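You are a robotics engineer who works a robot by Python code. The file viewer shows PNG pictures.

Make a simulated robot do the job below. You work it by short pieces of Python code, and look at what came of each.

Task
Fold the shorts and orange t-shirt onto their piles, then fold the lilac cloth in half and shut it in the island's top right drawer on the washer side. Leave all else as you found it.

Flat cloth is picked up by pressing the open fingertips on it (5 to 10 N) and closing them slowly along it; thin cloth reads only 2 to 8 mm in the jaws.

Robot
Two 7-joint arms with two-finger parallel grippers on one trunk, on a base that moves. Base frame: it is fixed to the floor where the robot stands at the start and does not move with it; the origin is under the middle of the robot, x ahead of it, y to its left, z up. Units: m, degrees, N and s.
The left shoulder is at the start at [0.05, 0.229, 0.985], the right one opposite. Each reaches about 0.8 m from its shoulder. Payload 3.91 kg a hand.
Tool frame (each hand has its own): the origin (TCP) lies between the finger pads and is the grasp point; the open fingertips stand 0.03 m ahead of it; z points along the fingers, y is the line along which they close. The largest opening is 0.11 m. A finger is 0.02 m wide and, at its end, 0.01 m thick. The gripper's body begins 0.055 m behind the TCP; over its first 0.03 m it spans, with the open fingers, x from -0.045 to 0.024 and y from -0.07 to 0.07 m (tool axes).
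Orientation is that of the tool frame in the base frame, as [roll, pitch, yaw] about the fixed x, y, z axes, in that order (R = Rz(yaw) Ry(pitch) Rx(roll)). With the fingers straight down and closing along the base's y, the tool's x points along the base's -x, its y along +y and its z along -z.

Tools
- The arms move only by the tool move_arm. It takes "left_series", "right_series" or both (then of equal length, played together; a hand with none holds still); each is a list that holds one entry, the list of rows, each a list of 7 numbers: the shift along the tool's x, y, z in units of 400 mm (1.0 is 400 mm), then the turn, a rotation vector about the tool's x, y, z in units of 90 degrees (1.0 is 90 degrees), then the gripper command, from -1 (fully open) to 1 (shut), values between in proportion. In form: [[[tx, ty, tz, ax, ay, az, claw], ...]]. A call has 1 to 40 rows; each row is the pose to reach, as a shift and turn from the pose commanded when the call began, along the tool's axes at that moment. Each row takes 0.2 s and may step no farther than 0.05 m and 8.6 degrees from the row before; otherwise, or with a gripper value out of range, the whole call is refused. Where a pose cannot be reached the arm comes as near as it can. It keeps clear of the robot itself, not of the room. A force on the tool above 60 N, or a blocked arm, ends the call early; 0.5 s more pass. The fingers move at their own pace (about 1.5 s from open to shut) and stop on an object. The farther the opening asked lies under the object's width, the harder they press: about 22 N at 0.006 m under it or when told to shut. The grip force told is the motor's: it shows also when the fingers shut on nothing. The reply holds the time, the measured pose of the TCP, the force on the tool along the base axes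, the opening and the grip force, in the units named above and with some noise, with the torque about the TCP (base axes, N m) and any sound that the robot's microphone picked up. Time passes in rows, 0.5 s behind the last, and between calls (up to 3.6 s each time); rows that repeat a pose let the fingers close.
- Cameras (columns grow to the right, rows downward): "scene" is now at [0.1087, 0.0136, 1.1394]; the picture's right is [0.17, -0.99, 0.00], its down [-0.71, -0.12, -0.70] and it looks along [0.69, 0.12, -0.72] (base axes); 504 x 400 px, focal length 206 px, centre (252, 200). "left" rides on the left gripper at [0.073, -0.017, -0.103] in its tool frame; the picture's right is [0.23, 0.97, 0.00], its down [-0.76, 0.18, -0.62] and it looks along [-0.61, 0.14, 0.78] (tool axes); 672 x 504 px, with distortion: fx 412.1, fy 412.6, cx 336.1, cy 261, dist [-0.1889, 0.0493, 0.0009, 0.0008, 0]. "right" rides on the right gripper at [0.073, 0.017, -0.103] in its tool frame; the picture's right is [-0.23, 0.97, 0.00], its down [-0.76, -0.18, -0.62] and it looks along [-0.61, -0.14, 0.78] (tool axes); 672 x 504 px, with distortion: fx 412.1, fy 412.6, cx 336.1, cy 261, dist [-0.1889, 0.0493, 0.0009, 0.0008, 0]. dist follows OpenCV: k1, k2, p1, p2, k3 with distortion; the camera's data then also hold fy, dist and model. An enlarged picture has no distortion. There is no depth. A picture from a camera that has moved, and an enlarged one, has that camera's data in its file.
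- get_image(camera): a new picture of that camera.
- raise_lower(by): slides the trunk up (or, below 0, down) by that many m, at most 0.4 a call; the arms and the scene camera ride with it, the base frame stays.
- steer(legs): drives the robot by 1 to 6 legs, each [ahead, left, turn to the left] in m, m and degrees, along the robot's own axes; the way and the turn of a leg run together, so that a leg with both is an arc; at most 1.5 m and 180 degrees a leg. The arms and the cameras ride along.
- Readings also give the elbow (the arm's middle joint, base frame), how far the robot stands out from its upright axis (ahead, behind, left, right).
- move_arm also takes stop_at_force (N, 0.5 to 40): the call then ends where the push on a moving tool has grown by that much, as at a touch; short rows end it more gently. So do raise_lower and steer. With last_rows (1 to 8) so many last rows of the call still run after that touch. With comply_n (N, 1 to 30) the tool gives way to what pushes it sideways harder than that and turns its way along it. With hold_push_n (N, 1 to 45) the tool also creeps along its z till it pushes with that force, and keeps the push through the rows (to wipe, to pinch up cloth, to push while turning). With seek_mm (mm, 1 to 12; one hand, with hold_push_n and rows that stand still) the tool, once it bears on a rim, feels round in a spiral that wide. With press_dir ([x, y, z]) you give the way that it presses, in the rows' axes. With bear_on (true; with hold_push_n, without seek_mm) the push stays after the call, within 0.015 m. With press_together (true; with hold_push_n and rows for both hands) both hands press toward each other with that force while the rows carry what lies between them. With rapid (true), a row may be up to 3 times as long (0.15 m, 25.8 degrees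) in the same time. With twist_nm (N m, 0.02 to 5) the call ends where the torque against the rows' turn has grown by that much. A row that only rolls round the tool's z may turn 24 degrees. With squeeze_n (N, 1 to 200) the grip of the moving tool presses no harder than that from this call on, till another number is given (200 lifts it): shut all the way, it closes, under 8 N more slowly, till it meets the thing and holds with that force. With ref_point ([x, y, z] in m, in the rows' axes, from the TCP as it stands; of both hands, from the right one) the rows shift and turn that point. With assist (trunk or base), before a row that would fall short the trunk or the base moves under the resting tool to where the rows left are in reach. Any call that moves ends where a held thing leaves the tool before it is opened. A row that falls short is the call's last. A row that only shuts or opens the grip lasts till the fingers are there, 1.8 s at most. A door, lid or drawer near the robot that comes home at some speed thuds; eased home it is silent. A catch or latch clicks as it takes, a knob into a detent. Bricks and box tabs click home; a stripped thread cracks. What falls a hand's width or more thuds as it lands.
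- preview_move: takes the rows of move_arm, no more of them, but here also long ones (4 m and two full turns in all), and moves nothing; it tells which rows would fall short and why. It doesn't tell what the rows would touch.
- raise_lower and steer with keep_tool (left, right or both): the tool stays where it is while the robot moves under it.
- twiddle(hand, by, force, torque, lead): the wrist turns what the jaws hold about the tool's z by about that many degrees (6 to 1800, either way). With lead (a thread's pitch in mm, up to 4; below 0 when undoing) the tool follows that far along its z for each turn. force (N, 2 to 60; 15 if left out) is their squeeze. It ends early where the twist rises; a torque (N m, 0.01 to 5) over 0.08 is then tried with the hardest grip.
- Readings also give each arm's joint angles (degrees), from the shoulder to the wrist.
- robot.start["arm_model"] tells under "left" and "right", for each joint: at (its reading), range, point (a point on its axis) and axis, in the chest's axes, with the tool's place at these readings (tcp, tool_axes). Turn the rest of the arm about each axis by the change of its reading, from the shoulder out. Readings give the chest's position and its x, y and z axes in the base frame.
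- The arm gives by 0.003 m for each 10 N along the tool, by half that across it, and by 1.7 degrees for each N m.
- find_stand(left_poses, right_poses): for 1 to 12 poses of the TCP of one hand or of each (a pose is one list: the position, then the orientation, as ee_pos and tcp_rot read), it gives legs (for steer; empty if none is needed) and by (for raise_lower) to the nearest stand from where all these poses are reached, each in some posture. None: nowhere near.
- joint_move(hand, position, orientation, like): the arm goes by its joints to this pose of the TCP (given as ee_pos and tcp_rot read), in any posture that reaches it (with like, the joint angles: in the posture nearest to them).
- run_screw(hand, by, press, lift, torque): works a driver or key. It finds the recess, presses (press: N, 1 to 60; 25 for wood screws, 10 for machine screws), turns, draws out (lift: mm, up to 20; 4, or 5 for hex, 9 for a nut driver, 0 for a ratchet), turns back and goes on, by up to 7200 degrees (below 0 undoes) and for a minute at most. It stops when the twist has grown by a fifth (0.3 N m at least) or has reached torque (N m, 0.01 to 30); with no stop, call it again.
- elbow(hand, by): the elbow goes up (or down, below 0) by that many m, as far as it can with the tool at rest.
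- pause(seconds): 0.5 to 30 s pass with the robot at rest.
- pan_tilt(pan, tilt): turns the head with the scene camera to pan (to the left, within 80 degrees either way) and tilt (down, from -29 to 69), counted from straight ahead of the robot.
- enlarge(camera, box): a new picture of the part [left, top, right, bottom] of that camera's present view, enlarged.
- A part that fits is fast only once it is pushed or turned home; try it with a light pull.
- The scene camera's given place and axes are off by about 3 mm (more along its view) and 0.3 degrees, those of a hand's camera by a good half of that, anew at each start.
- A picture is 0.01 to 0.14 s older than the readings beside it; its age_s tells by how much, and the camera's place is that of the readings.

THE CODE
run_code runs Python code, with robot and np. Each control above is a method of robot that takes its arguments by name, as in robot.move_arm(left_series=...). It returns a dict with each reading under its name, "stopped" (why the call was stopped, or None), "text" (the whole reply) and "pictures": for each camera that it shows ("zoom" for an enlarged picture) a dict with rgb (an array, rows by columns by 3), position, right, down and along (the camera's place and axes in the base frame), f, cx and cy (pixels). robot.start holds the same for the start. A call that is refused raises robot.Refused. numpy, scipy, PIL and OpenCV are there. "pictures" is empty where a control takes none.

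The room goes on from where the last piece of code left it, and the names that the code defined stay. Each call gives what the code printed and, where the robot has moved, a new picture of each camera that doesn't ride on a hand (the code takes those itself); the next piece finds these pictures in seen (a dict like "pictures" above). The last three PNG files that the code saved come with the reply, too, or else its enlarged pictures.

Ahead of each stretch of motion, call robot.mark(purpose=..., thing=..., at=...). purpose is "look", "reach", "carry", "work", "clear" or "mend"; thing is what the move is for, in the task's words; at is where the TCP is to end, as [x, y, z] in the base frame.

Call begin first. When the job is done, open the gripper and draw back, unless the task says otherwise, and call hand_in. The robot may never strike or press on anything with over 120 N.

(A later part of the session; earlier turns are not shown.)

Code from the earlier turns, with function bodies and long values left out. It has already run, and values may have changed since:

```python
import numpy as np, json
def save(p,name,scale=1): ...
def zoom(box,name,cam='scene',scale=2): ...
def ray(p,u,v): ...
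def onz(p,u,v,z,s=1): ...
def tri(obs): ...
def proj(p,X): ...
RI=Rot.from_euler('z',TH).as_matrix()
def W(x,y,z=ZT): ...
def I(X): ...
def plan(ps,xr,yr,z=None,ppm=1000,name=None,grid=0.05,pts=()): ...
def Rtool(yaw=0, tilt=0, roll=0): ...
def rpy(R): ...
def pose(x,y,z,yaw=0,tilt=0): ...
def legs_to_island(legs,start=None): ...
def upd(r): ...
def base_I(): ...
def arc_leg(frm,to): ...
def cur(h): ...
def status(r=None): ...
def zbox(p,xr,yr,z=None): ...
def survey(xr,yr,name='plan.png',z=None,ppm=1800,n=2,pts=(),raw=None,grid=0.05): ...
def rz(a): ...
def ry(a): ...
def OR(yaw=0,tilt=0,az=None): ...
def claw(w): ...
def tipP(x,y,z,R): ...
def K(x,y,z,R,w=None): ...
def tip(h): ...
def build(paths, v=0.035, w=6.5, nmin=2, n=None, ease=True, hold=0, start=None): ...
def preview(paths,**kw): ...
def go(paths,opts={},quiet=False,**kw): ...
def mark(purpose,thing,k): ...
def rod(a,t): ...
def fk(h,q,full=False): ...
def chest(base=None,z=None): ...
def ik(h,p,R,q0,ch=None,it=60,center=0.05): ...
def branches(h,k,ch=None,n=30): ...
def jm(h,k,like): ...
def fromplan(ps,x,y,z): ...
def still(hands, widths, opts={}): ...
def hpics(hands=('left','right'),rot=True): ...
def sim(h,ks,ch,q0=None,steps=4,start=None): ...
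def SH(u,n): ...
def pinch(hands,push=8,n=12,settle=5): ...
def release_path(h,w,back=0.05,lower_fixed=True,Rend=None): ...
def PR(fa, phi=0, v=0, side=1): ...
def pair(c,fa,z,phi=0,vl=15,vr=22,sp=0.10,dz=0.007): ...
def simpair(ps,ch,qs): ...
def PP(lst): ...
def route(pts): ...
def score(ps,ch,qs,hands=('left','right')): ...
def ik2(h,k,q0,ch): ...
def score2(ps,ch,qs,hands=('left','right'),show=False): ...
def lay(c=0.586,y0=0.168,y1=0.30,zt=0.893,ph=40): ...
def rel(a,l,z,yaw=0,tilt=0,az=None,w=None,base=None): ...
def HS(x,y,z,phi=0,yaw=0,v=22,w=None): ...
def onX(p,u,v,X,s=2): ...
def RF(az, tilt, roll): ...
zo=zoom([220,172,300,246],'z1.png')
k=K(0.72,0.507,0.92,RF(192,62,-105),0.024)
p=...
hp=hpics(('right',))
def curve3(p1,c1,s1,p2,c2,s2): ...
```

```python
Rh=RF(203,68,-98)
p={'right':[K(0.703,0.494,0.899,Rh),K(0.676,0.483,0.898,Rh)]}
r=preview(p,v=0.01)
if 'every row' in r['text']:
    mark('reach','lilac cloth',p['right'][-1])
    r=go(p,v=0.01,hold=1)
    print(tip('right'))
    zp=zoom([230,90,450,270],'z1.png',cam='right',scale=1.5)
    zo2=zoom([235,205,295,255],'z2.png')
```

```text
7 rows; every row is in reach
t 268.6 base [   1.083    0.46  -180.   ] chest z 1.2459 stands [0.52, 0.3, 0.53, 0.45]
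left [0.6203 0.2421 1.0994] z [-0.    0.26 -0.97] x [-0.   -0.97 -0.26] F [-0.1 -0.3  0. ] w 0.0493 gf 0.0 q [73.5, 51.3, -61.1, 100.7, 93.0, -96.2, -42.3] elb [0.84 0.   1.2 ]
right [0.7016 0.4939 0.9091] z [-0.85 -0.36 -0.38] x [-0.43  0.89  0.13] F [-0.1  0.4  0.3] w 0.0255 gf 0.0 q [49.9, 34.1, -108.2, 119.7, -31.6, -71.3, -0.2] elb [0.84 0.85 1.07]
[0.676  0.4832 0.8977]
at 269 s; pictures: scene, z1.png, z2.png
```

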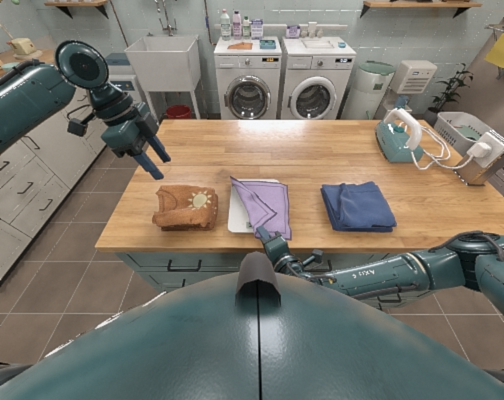

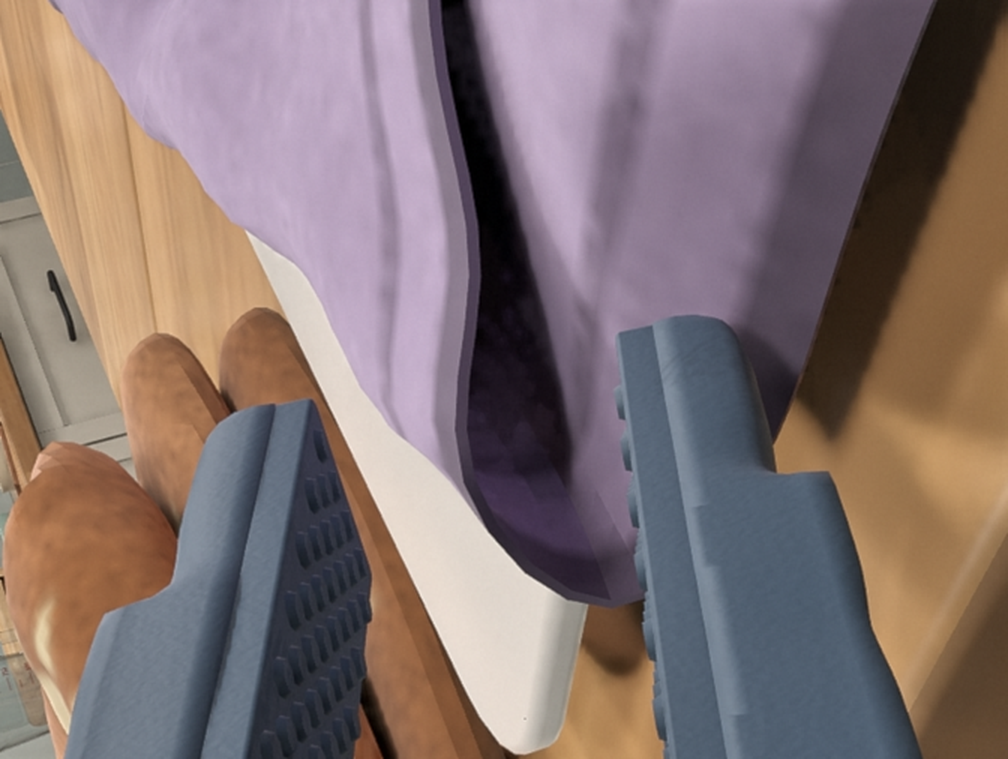

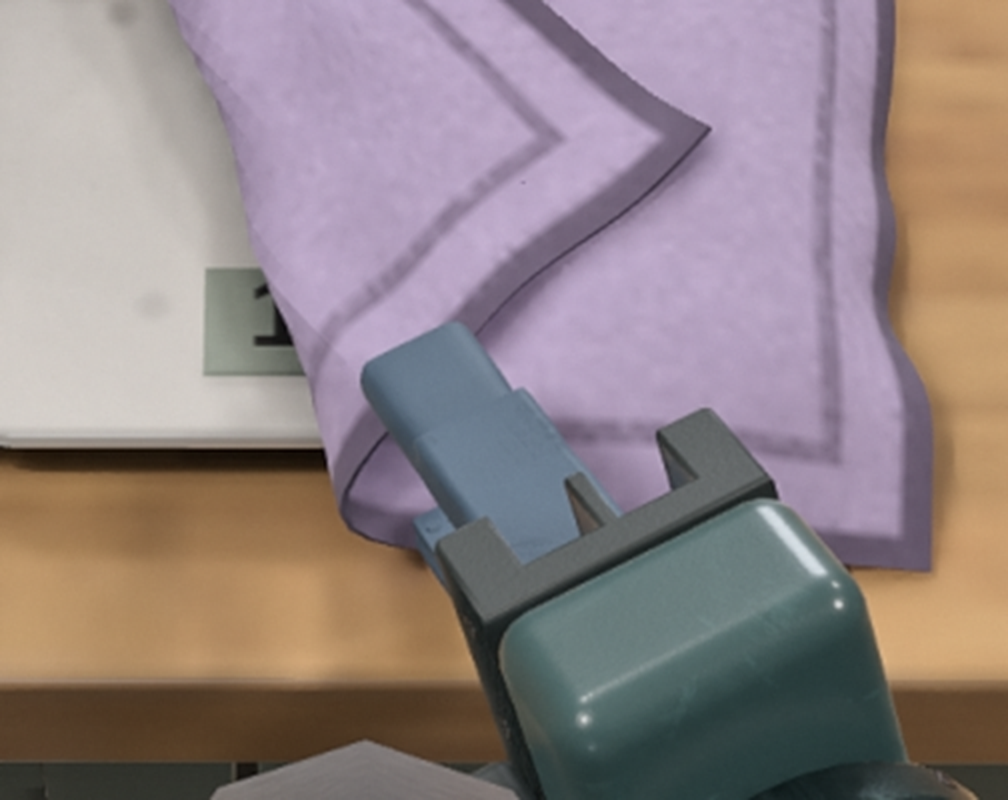

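```python
p={'right':[K(0.668,0.481,0.9025,Rh),K(0.657,0.477,0.9045,Rh)]}
mark('reach','lilac cloth',p['right'][-1])
r=go(p,v=0.006,hold=1,quiet=True)
zp=zoom([230,90,450,270],'z1.png',cam='right',scale=1.5)
# close with the lower finger nearly at rest
pc,Rc_=cur('right'); yv=Rc_[:,1]*np.sign(Rc_[2,1])
r=go({'right':[(pc-0.006*yv,Rc_,0.0)]},n=3,hold=2)
zp=zoom([230,90,450,270],'z2.png',cam='right',scale=1.5)
zo2=zoom([220,172,300,246],'z3.png')
```

```text
t 271.2 base [   1.083    0.46  -180.   ] chest z 1.2455 stands [0.52, 0.3, 0.53, 0.45]
left [0.6203 0.2421 1.0994] z [-0.    0.26 -0.97] x [-0.   -0.97 -0.26] F [-0.  -0.3  0. ] w 0.0493 gf 0.0 q [73.5, 51.3, -61.1, 100.7, 93.0, -96.3, -42.3] elb [0.84 0.   1.2 ]
right [0.6838 0.4893 0.9103] z [-0.85 -0.37 -0.37] x [-0.44  0.89  0.13] F [-0.3  0.5  0.7] w 0.002 gf 21.9 q [51.8, 33.3, -107.8, 117.2, -30.4, -68.8, 0.9] elb [0.83 0.84 1.07]
at 271 s; pictures: scene, z1.png, z2.png, z3.png
```

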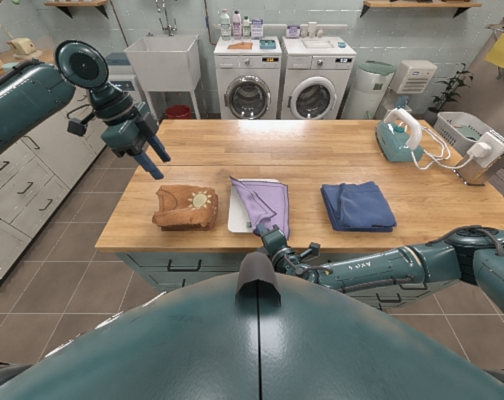

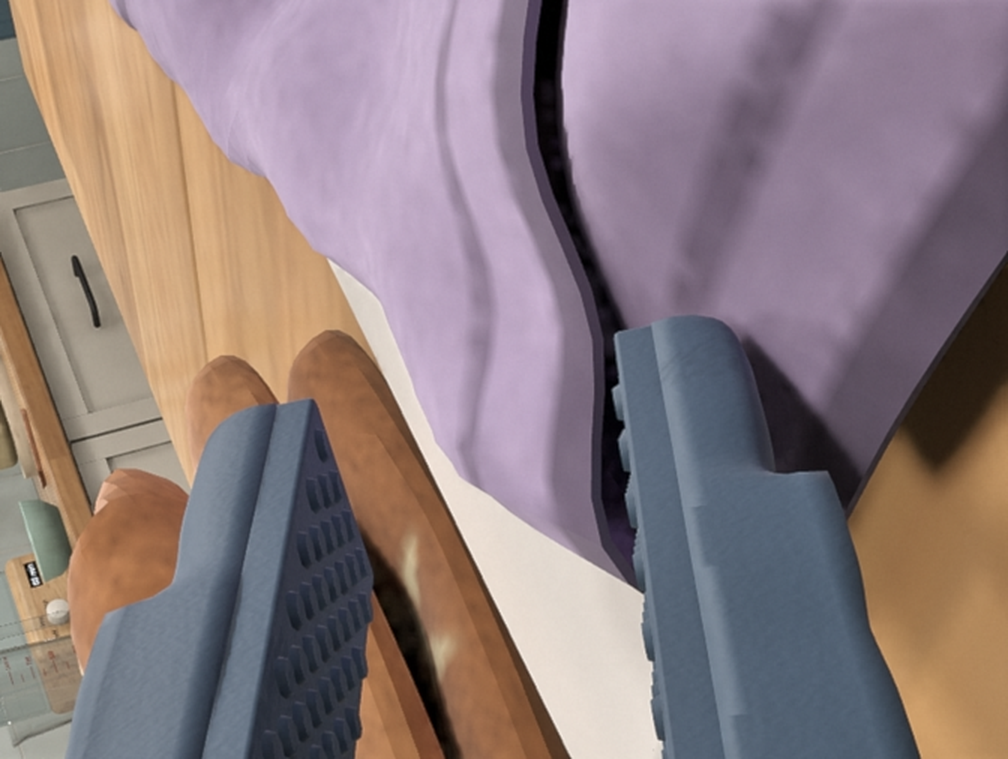

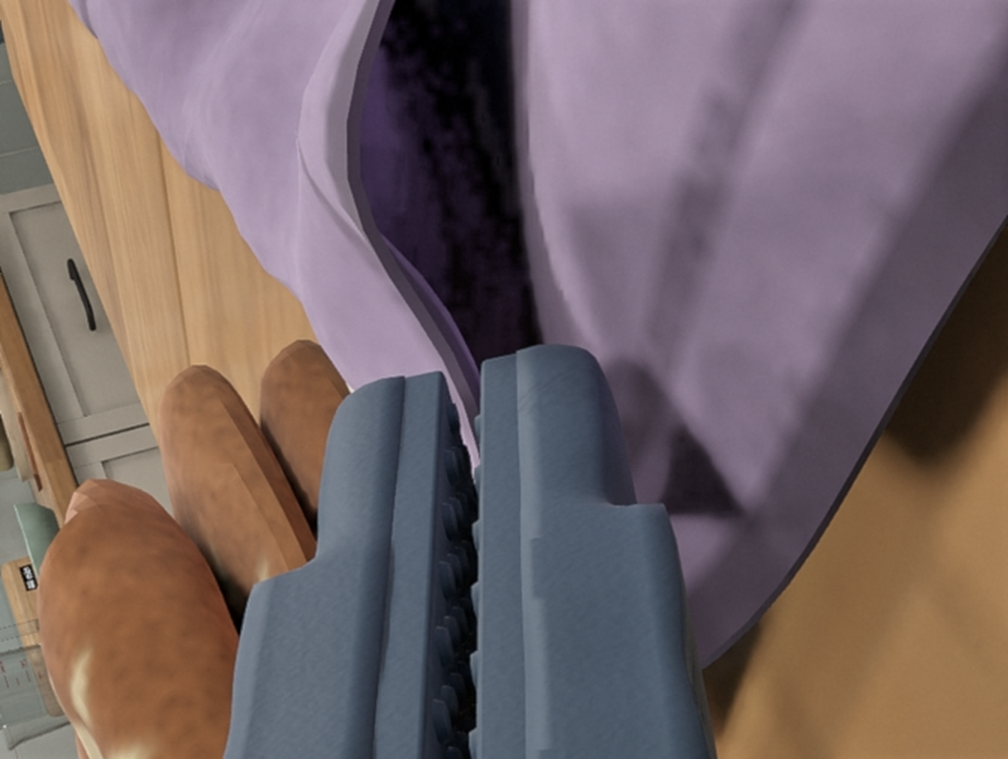

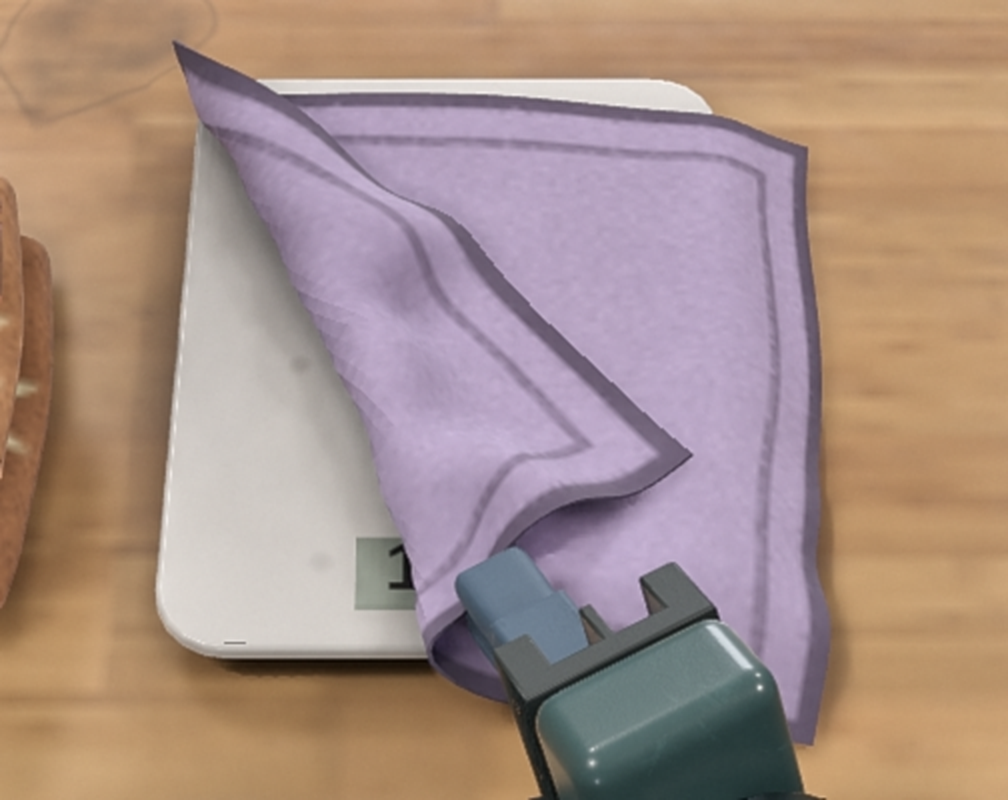

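```python
p={'right':[K(0.660,0.466,0.917,RF(201,72,-60)),K(0.667,0.445,0.921,RF(198,76,-10)),K(0.673,0.428,0.908,RF(195,78,38))]}
r=preview(p,v=0.012,w=7)
if 'every row' in r['text']:
    mark('work','lilac cloth',p['right'][-1])
    r=go(p,v=0.012,w=7,hold=1)
    hp=hpics(('right',))
    zo2=zoom([200,165,300,250],'z3.png')
```

```text
23 rows; every row is in reach
t 276.2 base [   1.083    0.46  -180.   ] chest z 1.2456 stands [0.52, 0.3, 0.53, 0.37]
left [0.6202 0.2419 1.0991] z [-0.    0.26 -0.97] x [-0.   -0.97 -0.26] F [-0.2 -0.3  0. ] w 0.0493 gf 0.0 q [73.4, 51.3, -61.1, 100.7, 93.0, -96.2, -42.3] elb [0.84 0.   1.2 ]
right [0.7011 0.4359 0.9143] z [-0.94 -0.25 -0.21] x [ 0.32 -0.55 -0.77] F [0.1 0.4 1. ] w 0.002 gf 22.0 q [14.3, 19.2, -75.2, 108.3, -55.8, -63.1, 117.9] elb [0.96 0.77 0.96]
at 276 s; pictures: scene, right.png, z3.png
```

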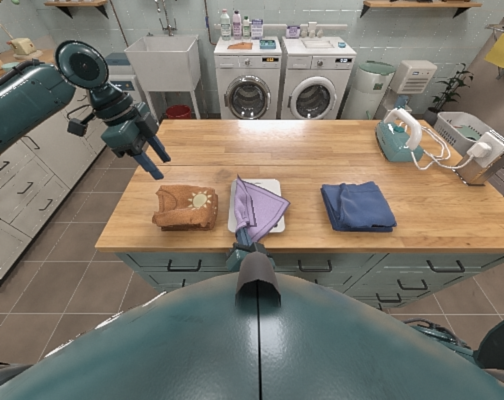

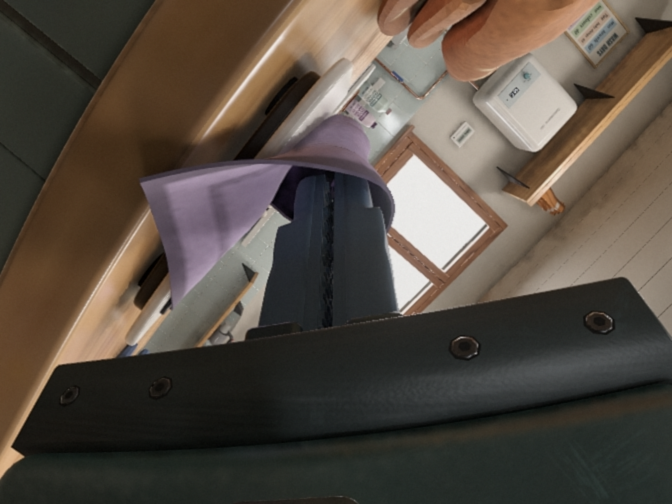

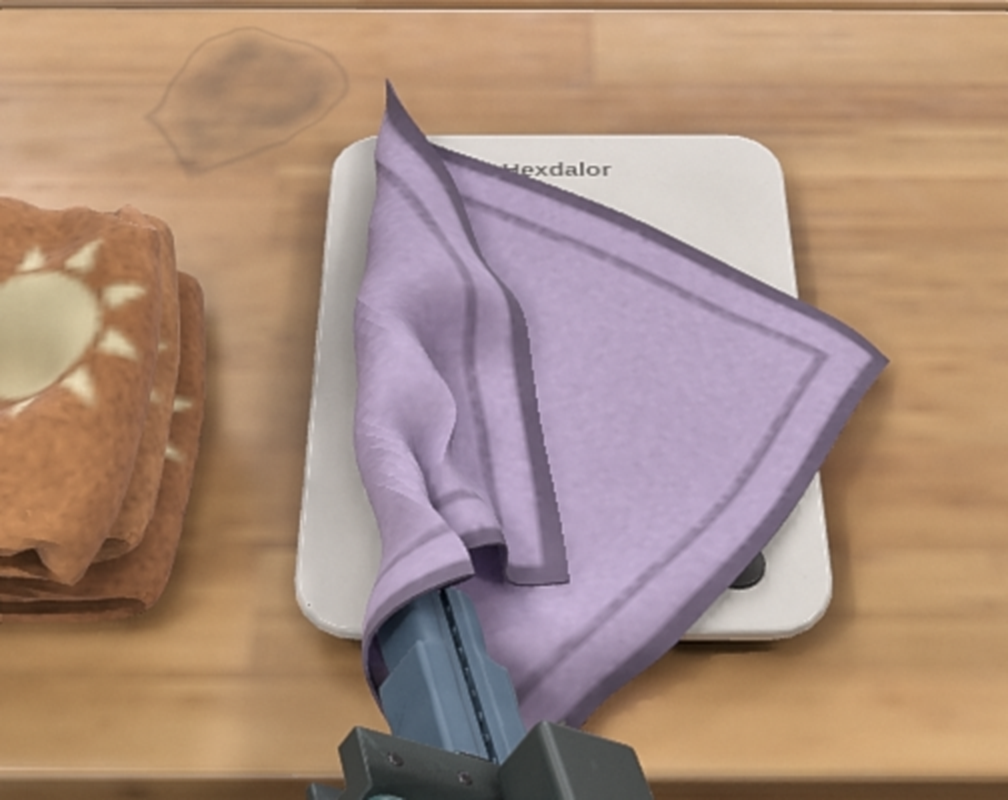

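```python
p={'right':[K(0.665,0.44,0.925,RF(197,74,-25)),K(0.65,0.45,0.96,RF(195,62,-85)),K(0.62,0.47,1.05,RF(190,35,-90)),K(0.60,0.50,1.17,RF(180,8,-90))]}
r=preview(p,v=0.025,w=7.5)
if 'every row' in r['text']:
    mark('mend','lilac cloth',p['right'][-1])
    r=go(p,v=0.025,w=7.5,hold=2)
    hp=hpics(('right',))
    zo2=zoom([190,70,370,250],'z3.png')
```

```text
31 rows; every row is in reach
t 283.0 base [   1.083    0.46  -180.   ] chest z 1.2462 stands [0.53, 0.3, 0.53, 0.37]
left [0.6202 0.2422 1.0994] z [-0.    0.26 -0.97] x [-0.   -0.97 -0.26] F [-0.1 -0.4  0.2] w 0.0493 gf 0.0 q [73.3, 51.3, -61.0, 100.7, 92.9, -96.3, -42.4] elb [0.84 0.   1.2 ]
right [0.6056 0.5001 1.2001] z [-0.14 -0.   -0.99] x [-0.01  1.   -0.  ] F [-0.4  0.5 -0.2] w 0.002 gf 21.8 q [100.1, 18.1, -77.5, 87.6, 91.3, -103.1, -20.3] elb [0.74 0.77 1.3 ]
at 284 s; pictures: scene, right.png, z3.png
```

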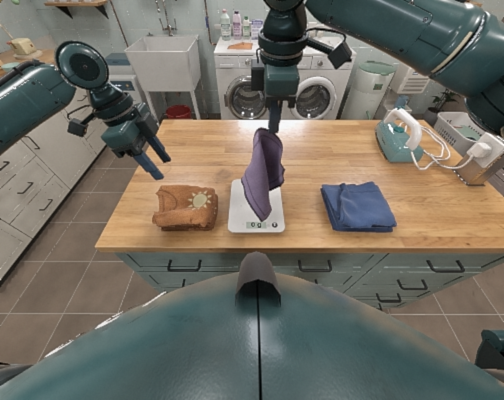

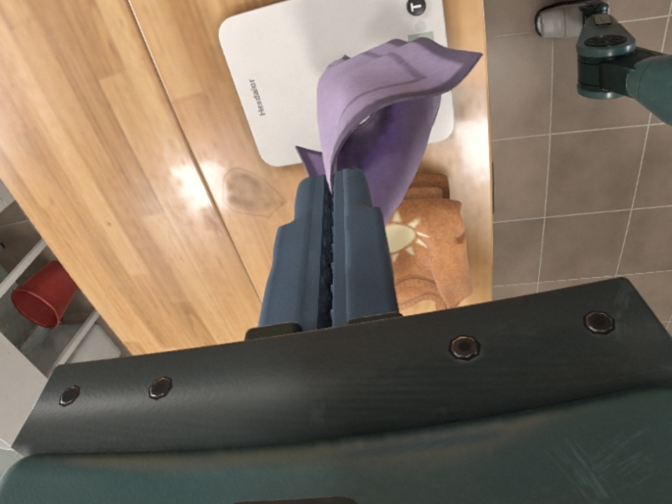

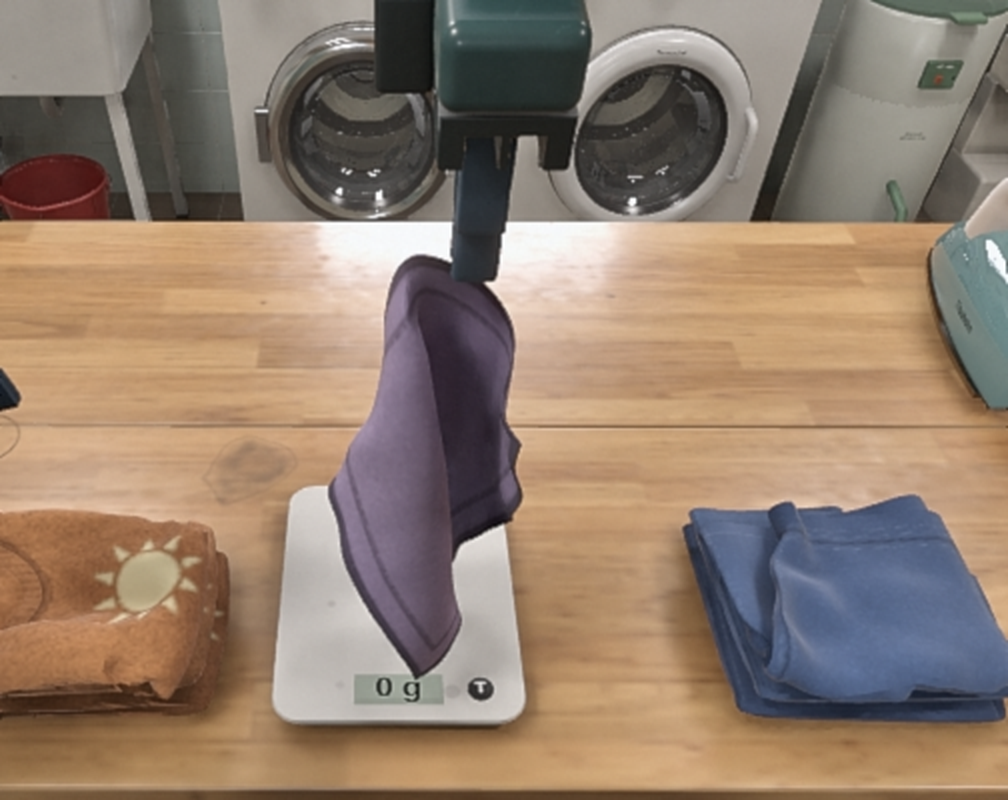

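```python
p={'right':[rel(0.50,-0.10,1.225,yaw=45,tilt=0)]}
r=preview(p,w=5)
if 'every row' in r['text']:
    mark('carry','lilac cloth',W(0.15,0.36,1.25))
    r=go(p,w=5,quiet=True)
    legs=route([(1.24,0.0,180),(0.70,-0.56,90),(0.0,-0.56,90),(-0.55,0.0,0)]); print(np.round(legs,2))
    r=upd(robot.steer(legs=legs)); status(r)
```

```text
11 rows; every row is in reach
[[ -0.16   0.46   0.  ]
 [ -0.02   0.86 -90.  ]
 [ -0.     0.7    0.  ]
 [  0.01   0.87 -90.  ]]
t 315.3 base [-0.553  0.099 -3.   ] chest z 1.2467 stands [0.56, 0.3, 0.53, 0.39]
left [-0.0739  0.2939  1.0989] z [-0.01 -0.26 -0.97] x [ 0.05  0.96 -0.26] F [0.6 0.2 0.4] w 0.0493 gf 0.0 q [73.3, 51.3, -61.0, 100.7, 92.9, -96.2, -42.4] elb [-0.28  0.55  1.2 ]
right [-0.0541 -0.026   1.2544] z [-0.  0. -1.] x [-0.74 -0.67 -0.  ] F [ 0.1 -0.1 -0.4] w 0.002 gf 21.6 q [112.3, 21.7, -87.9, 74.0, 107.8, -105.2, 10.2] elb [-0.25 -0.24  1.36]
at 315 s; pictures: scene
```

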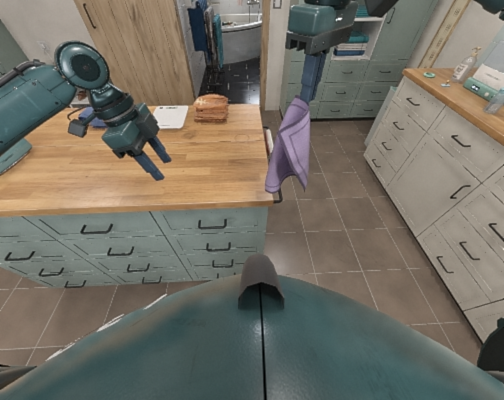

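```python
D1=robot.get_image(camera='scene')['pictures']['scene']
zd1=zoom([150,185,285,265],'z1.png')
zc1=zoom([235,80,345,205],'z2.png')
hp=hpics(('right',))
```

```text
at 316 s; pictures: z1.png, z2.png, right.png
```

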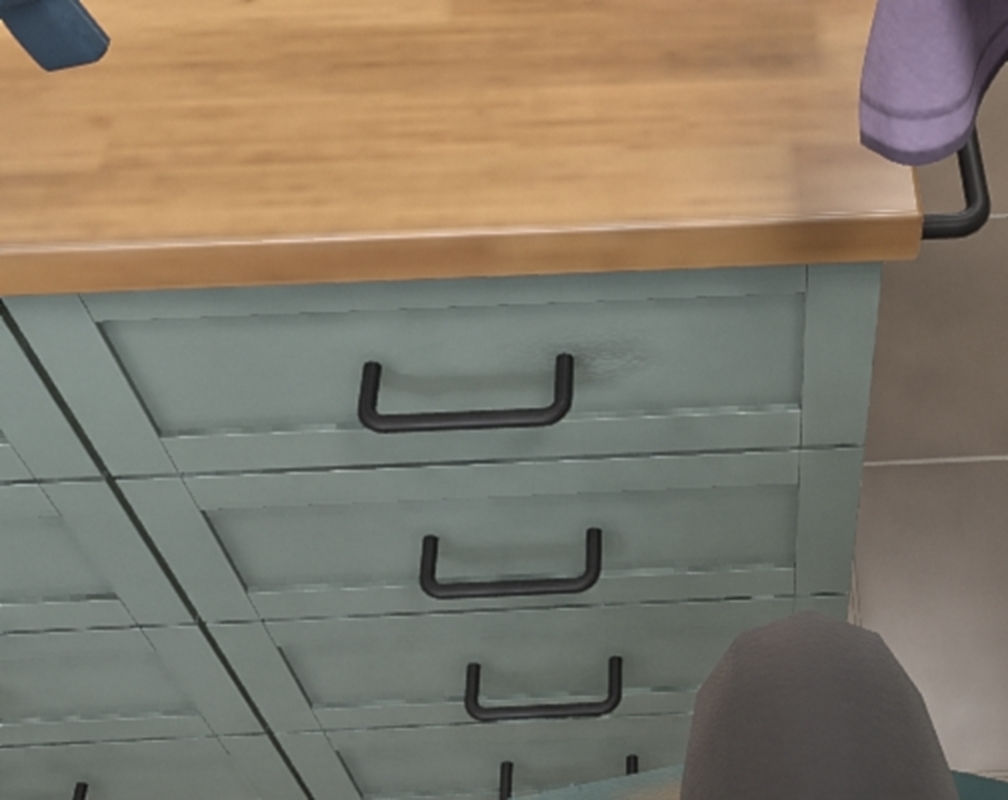

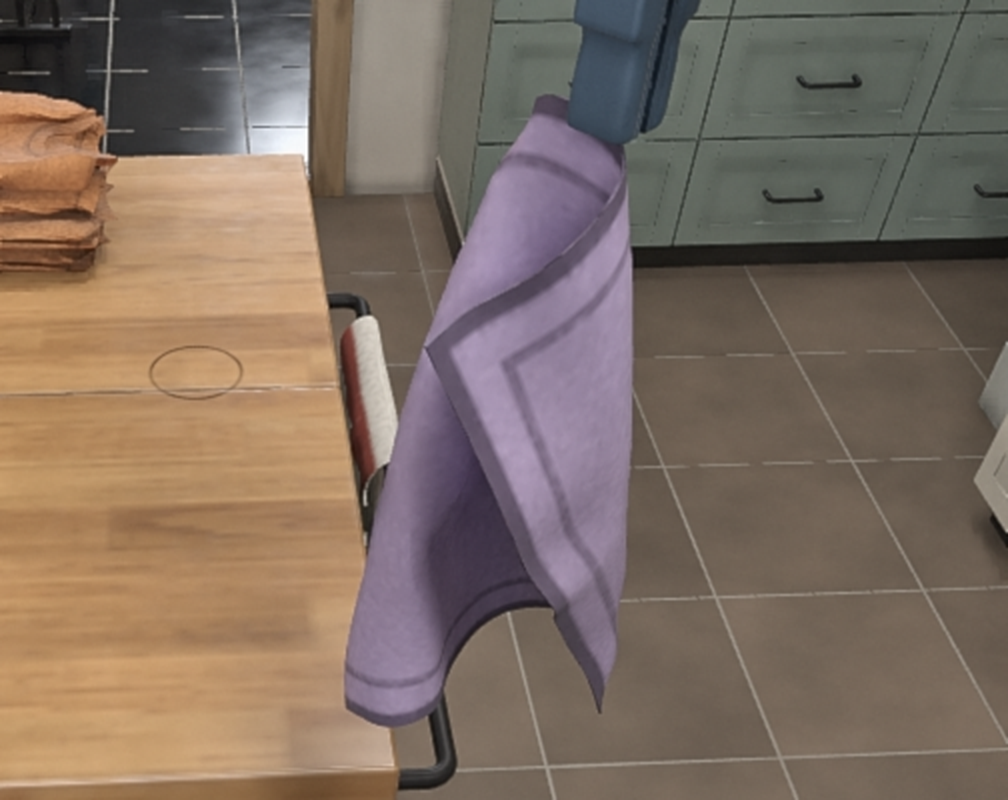

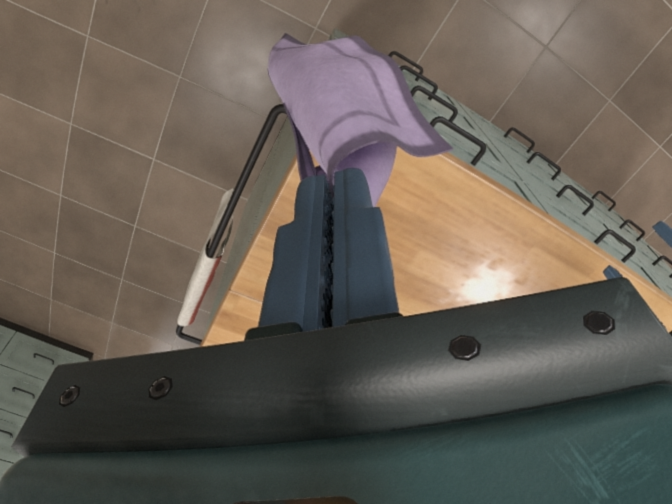

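```python
tb=(-0.40,0.235,0)
b=base_I()
p={'right':[rel(0.50,-0.04,1.20,yaw=90,tilt=0)],'left':[K(*I(rel(0.49,0.21,1.08)[0])[:2],1.07,PR(90+b[2],0,62,1),0.06)]}
r=preview(p,w=5)
if 'every row' in r['text']:
    mark('carry','lilac cloth',W(0.10,0.195,1.23))
    r=go(p,w=5,quiet=True)
    r=upd(robot.steer(legs=route([tb]))); status(r)
    hp=hpics(('left',))
    zc1=zoom([195,80,335,215],'z2.png')
```

```text
11 rows; every row is in reach
t 320.9 base [-0.4    0.234 -0.2  ] chest z 1.2476 stands [0.56, 0.3, 0.55, 0.35]
left [0.0901 0.4696 1.0837] z [ 0.   -0.88 -0.47] x [ 0.    0.47 -0.88] F [ 0.6 -0.   0.5] w 0.0583 gf 0.1 q [49.4, 56.0, -43.6, 84.6, 126.6, -78.1, -74.2] elb [-0.2   0.71  1.14]
right [0.0991 0.1929 1.2301] z [ 0. -0. -1.] x [-0.01 -1.   -0.  ] F [ 0.3 -0.1 -0.4] w 0.002 gf 22.0 q [107.9, 14.0, -84.9, 72.4, 104.0, -103.9, -28.8] elb [-0.06 -0.05  1.34]
at 321 s; pictures: scene, left.png, z2.png
```

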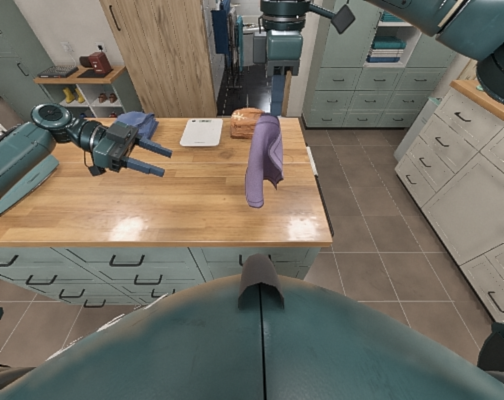

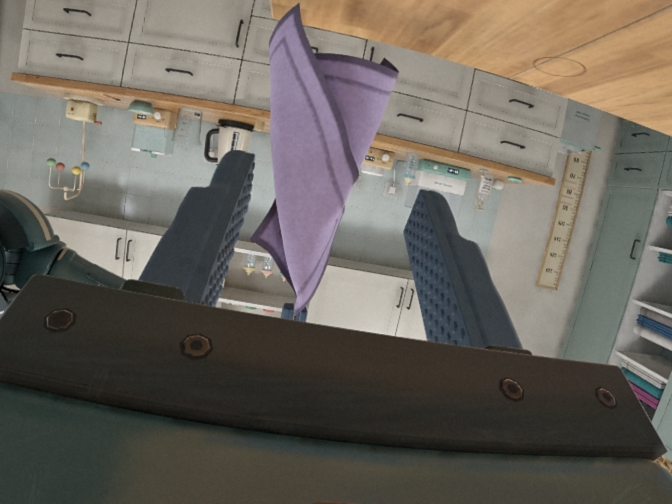

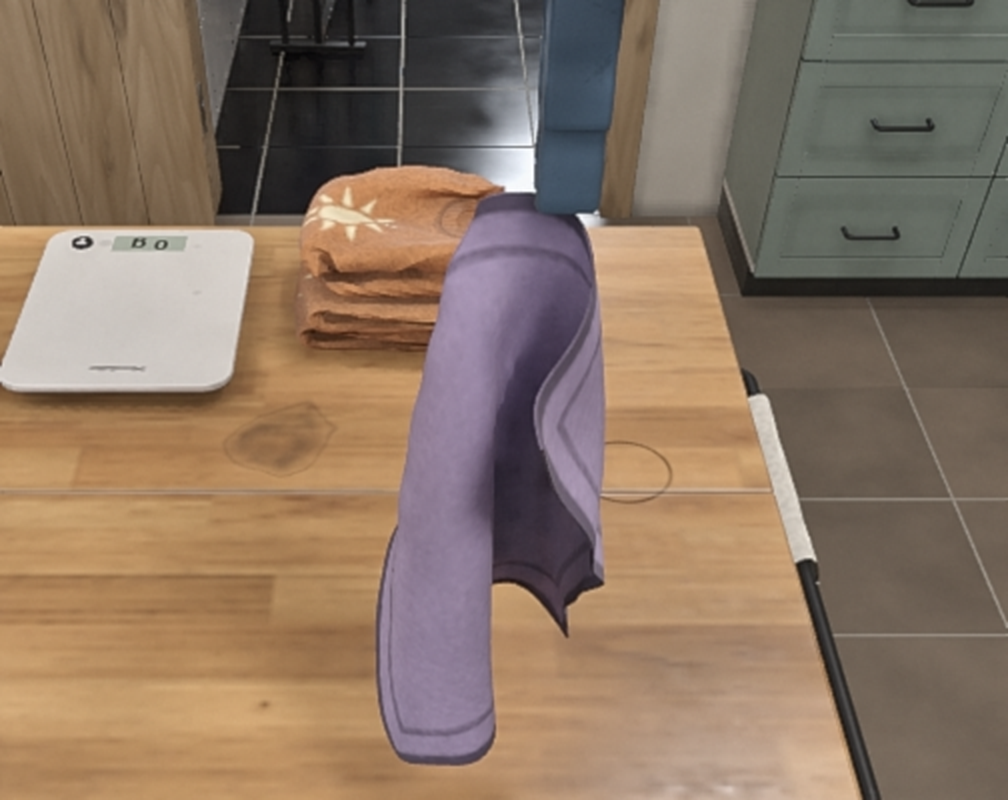

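```python
p={'right':[K(0.10,0.20,1.20,OR(165))]}
mark('carry','lilac cloth',p['right'][-1])
r=go(p,w=6,hold=2)
hp=hpics(('left',))
zc1=zoom([195,80,335,215],'z2.png')
```

```text
t 325.1 base [-0.4    0.234 -0.2  ] chest z 1.2464 stands [0.59, 0.3, 0.55, 0.34]
left [0.0899 0.47   1.084 ] z [ 0.   -0.88 -0.47] x [ 0.    0.47 -0.88] F [0.5 0.  0.4] w 0.0583 gf 0.0 q [49.4, 56.0, -43.6, 84.6, 126.6, -78.2, -74.0] elb [-0.2   0.71  1.14]
right [0.0999 0.2    1.2303] z [ 0.  0. -1.] x [ 0.97 -0.26  0.  ] F [ 0.3 -0.4 -0.5] w 0.002 gf 21.9 q [107.0, 12.7, -83.2, 71.1, 102.6, -104.9, -103.9] elb [-0.06 -0.04  1.34]
at 326 s; pictures: scene, left.png, z2.png
```

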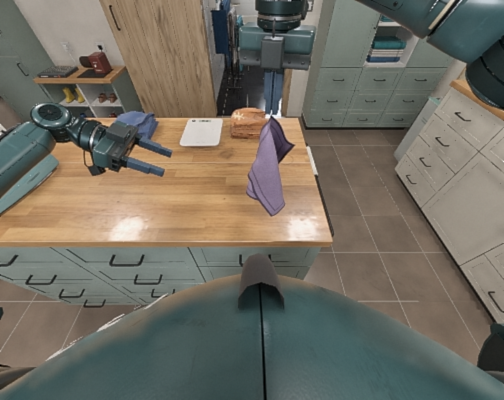

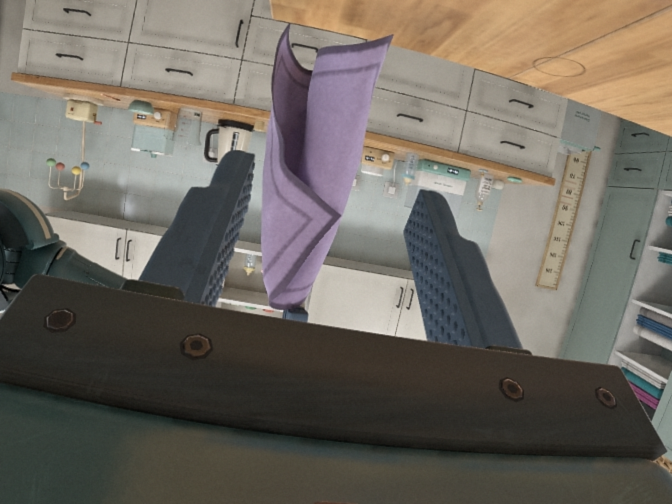

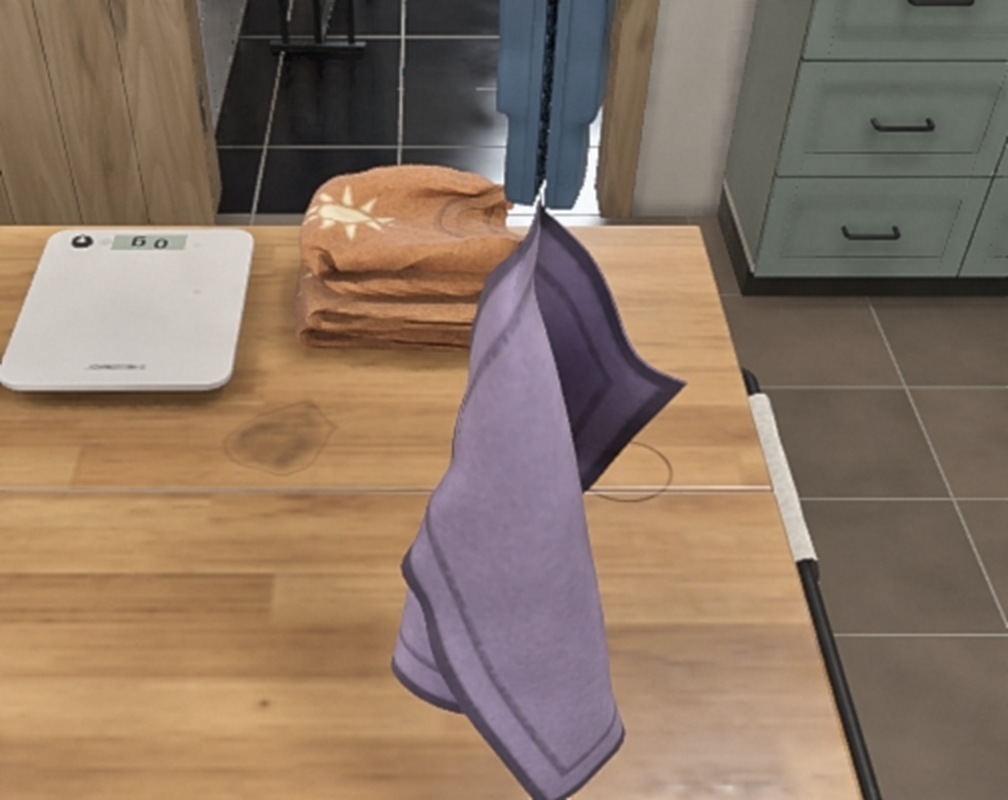

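```python
zl2=zoom([230,10,430,320],'z1.png',cam='left',scale=1.5)
HLc=hp['left']
print('A',I(tri([(HLc,289,25,1),(zc1,545,803,2)])[0]))
print(curve3(HLc,[(283,165),(276,120),(274,80)],1,zc1,[(402,565),(425,610),(445,680),(490,740),(545,803)],2))
o,d=ray(HLc,342,214); oi=I(o); di=RI.T@d
for Y in (0.29,0.27,0.25,0.23):
    X=oi+di*(Y-oi[1])/di[1]; print(X.round(3),np.linalg.norm(X-tip('right')).round(3),(proj(zc1,W(*X))*2).round())
hr=robot.get_image(camera='right')['pictures']['right']; save(hr,'right.png')
```

```text
A [0.0425 0.1796 0.9211]
[[0.0635 0.2441 1.0577 0.0001]
 [0.0497 0.23   1.0204 0.0001]
 [0.0396 0.2099 0.9825 0.0001]]
[0.114 0.29  1.086] 0.146 [[292. 431.]]
[0.117 0.27  1.087] 0.134 [[341. 425.]]
[0.12  0.25  1.088] 0.124 [[390. 419.]]
[0.122 0.23  1.089] 0.117 [[438. 412.]]
at 327 s; pictures: z1.png, right.png
```

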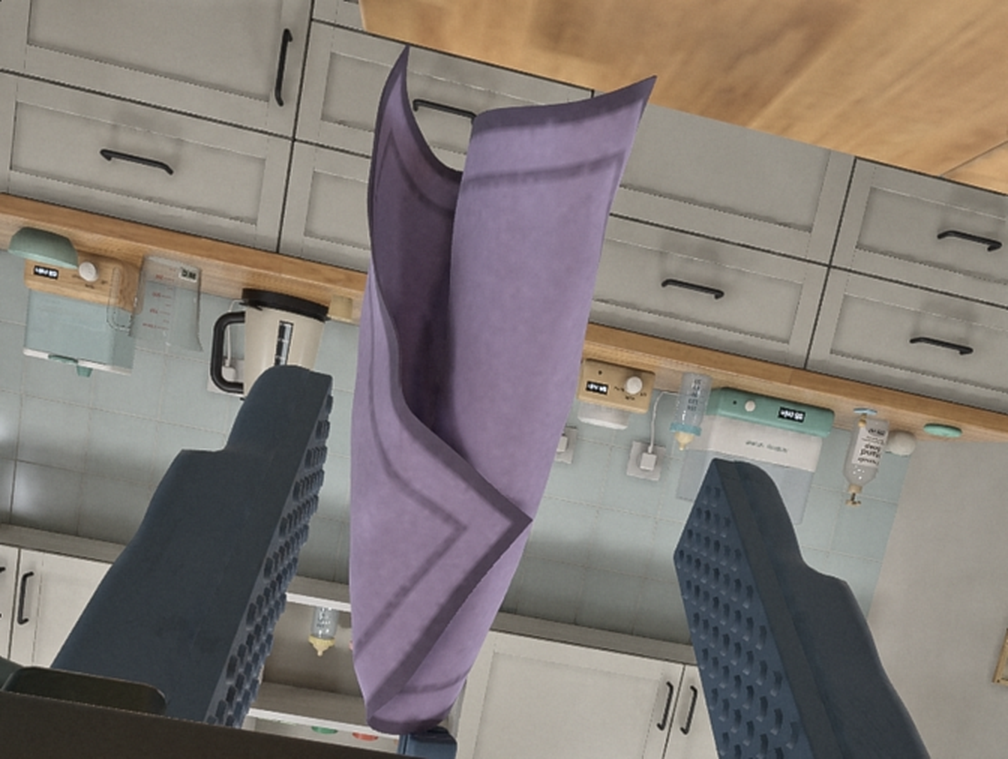

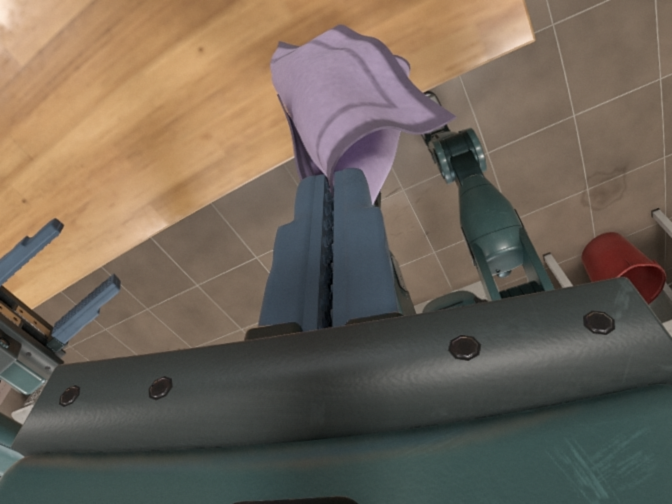

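```python
RA=PR(90,0,102,1)
print((RI.T@RA).round(2))
p={'right':[K(0.07,0.20,1.31,OR(165))],'left':[K(0.014,0.27,1.045,RA,0.05)]}
r=preview(p)
if 'every row' in r['text']:
    mark('reach','lilac cloth',p['left'][-1])
    r=go(p,v=0.022,w=5,hold=3)
    hp=hpics(('left',))
    zc1=zoom([195,90,335,215],'z2.png')
```

```text
[[-0.    1.   -0.  ]
 [-0.21 -0.   -0.98]
 [-0.98  0.    0.21]]
8 rows; every row is in reach
t 329.8 base [-0.4    0.234 -0.2  ] chest z 1.2479 stands [0.56, 0.3, 0.47, 0.32]
left [0.0139 0.2993 1.0386] z [-0.   -0.98  0.21] x [ 0.   -0.21 -0.98] F [ 0.3 -0.1  0.7] w 0.0493 gf 0.0 q [19.8, 35.8, -36.5, 95.3, 143.5, -58.2, -96.4] elb [-0.25  0.64  1.01]
right [0.0699 0.2003 1.3399] z [ 0.  0. -1.] x [ 0.97 -0.26  0.  ] F [ 0.2 -0.2 -0.7] w 0.002 gf 22.2 q [125.0, 9.7, -91.9, 62.7, 119.7, -108.7, -107.5] elb [-0.1  -0.03  1.42]
at 330 s; pictures: scene, left.png, z2.png
```

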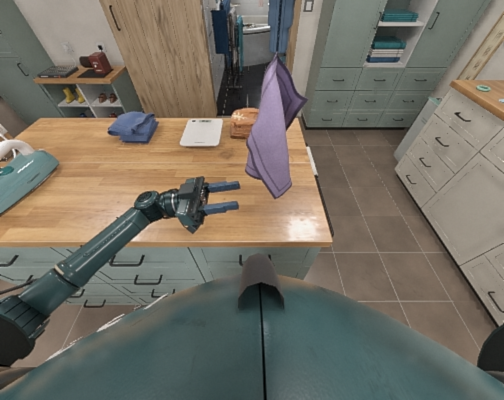

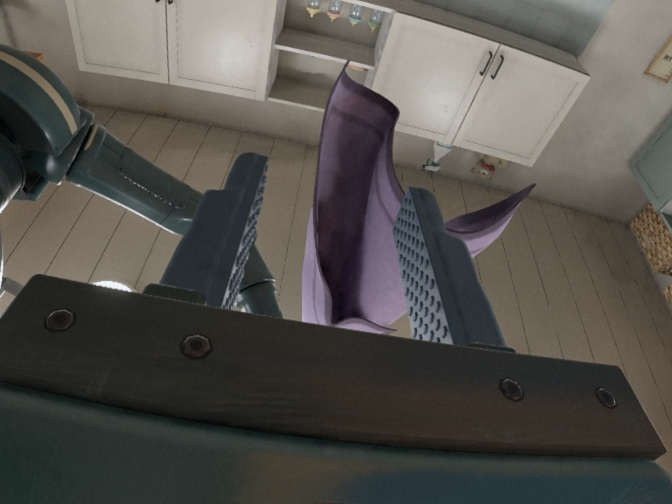

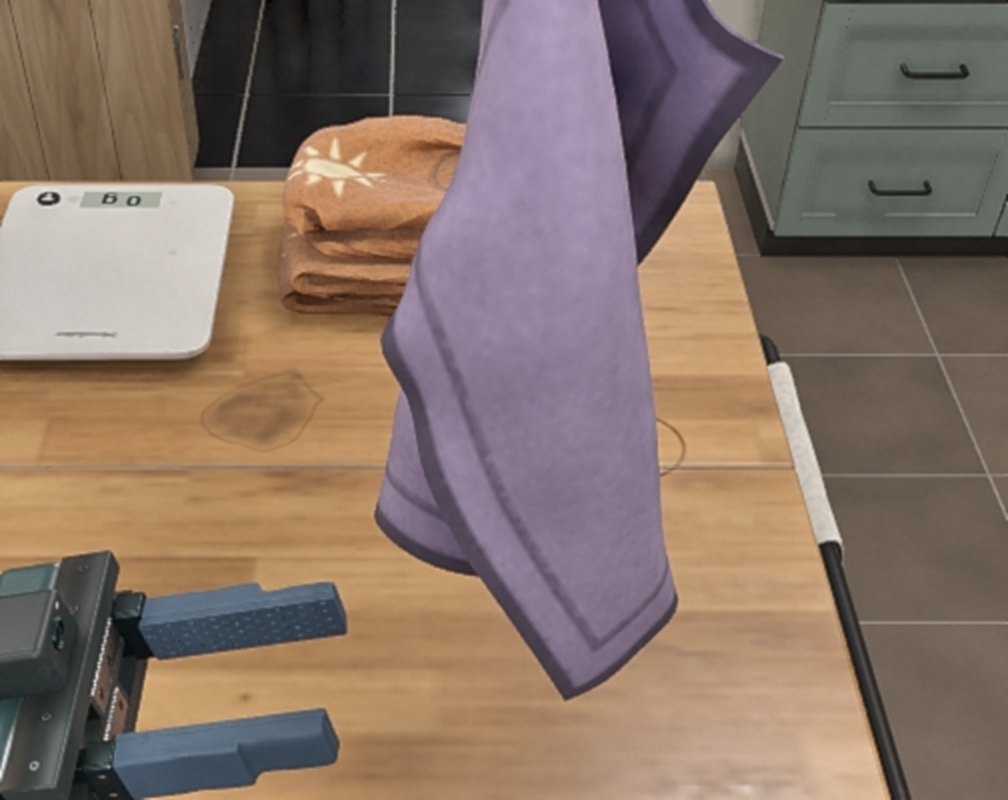

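```python
HLc=hp['left']
XA,e=tri([(HLc,348,62,1),(zc1,567,699,2)]); print('A',I(XA),e)
print(curve3(zc1,[(530,645),(480,575),(440,510)],2,HLc,[(348,62),(335,85),(325,115),(317,165),(314,210),(318,260)],1))
print('AC',curve3(zc1,[(620,670),(675,612)],2,HLc,[(348,62),(347,72),(360,85),(390,100),(399,112)],1))
print(I(tri([(zc1,597,645,2),(HLc,352,125,1)])[0]))
```

```text
A [0.0129 0.1819 1.033 ] [np.float64(2.849770248108909e-05), np.float64(2.8497702481164213e-05)]
[[0.0079 0.1977 1.067  0.0001]
 [0.0112 0.2156 1.0972 0.0001]
 [0.0175 0.2285 1.119  0.0001]]
AC [[0.0151 0.1642 1.0462 0.    ]
 [0.0287 0.1453 1.0617 0.    ]]
[0.019  0.1771 1.0651]
at 330 s; pictures: none, as the robot has not moved
```

```python
RA=PR(90,0,108,1)
p={'left':[K(0.012,0.215,1.048,RA,0.038),K(0.012,0.170,1.062,RA)]}
r=preview(p,v=0.015)
if 'every row' in r['text']:
    mark('reach','lilac cloth',p['left'][-1])
    r=go(p,v=0.015,quiet=True)
    r=still(('left',),[0.0]); status(r)
    zc1=zoom([215,130,315,215],'z2.png')
```

```text
8 rows; every row is in reach
t 332.9 base [-0.4    0.234 -0.2  ] chest z 1.2479 stands [0.56, 0.3, 0.4, 0.32]
left [0.0128 0.1985 1.0533] z [-0.   -0.95  0.31] x [ 0.   -0.31 -0.95] F [ 0.5 -0.4  0.7] w 0.002 gf 22.4 q [21.8, 20.8, -40.7, 92.7, 137.7, -51.1, -96.8] elb [-0.23  0.56  0.98]
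right [0.07   0.2002 1.3398] z [ 0.  0. -1.] x [ 0.97 -0.26  0.  ] F [ 0.2 -0.2 -0.7] w 0.002 gf 22.4 q [124.9, 9.7, -91.9, 62.7, 119.7, -108.6, -107.5] elb [-0.1  -0.03  1.42]
at 333 s; pictures: scene, z2.png
```

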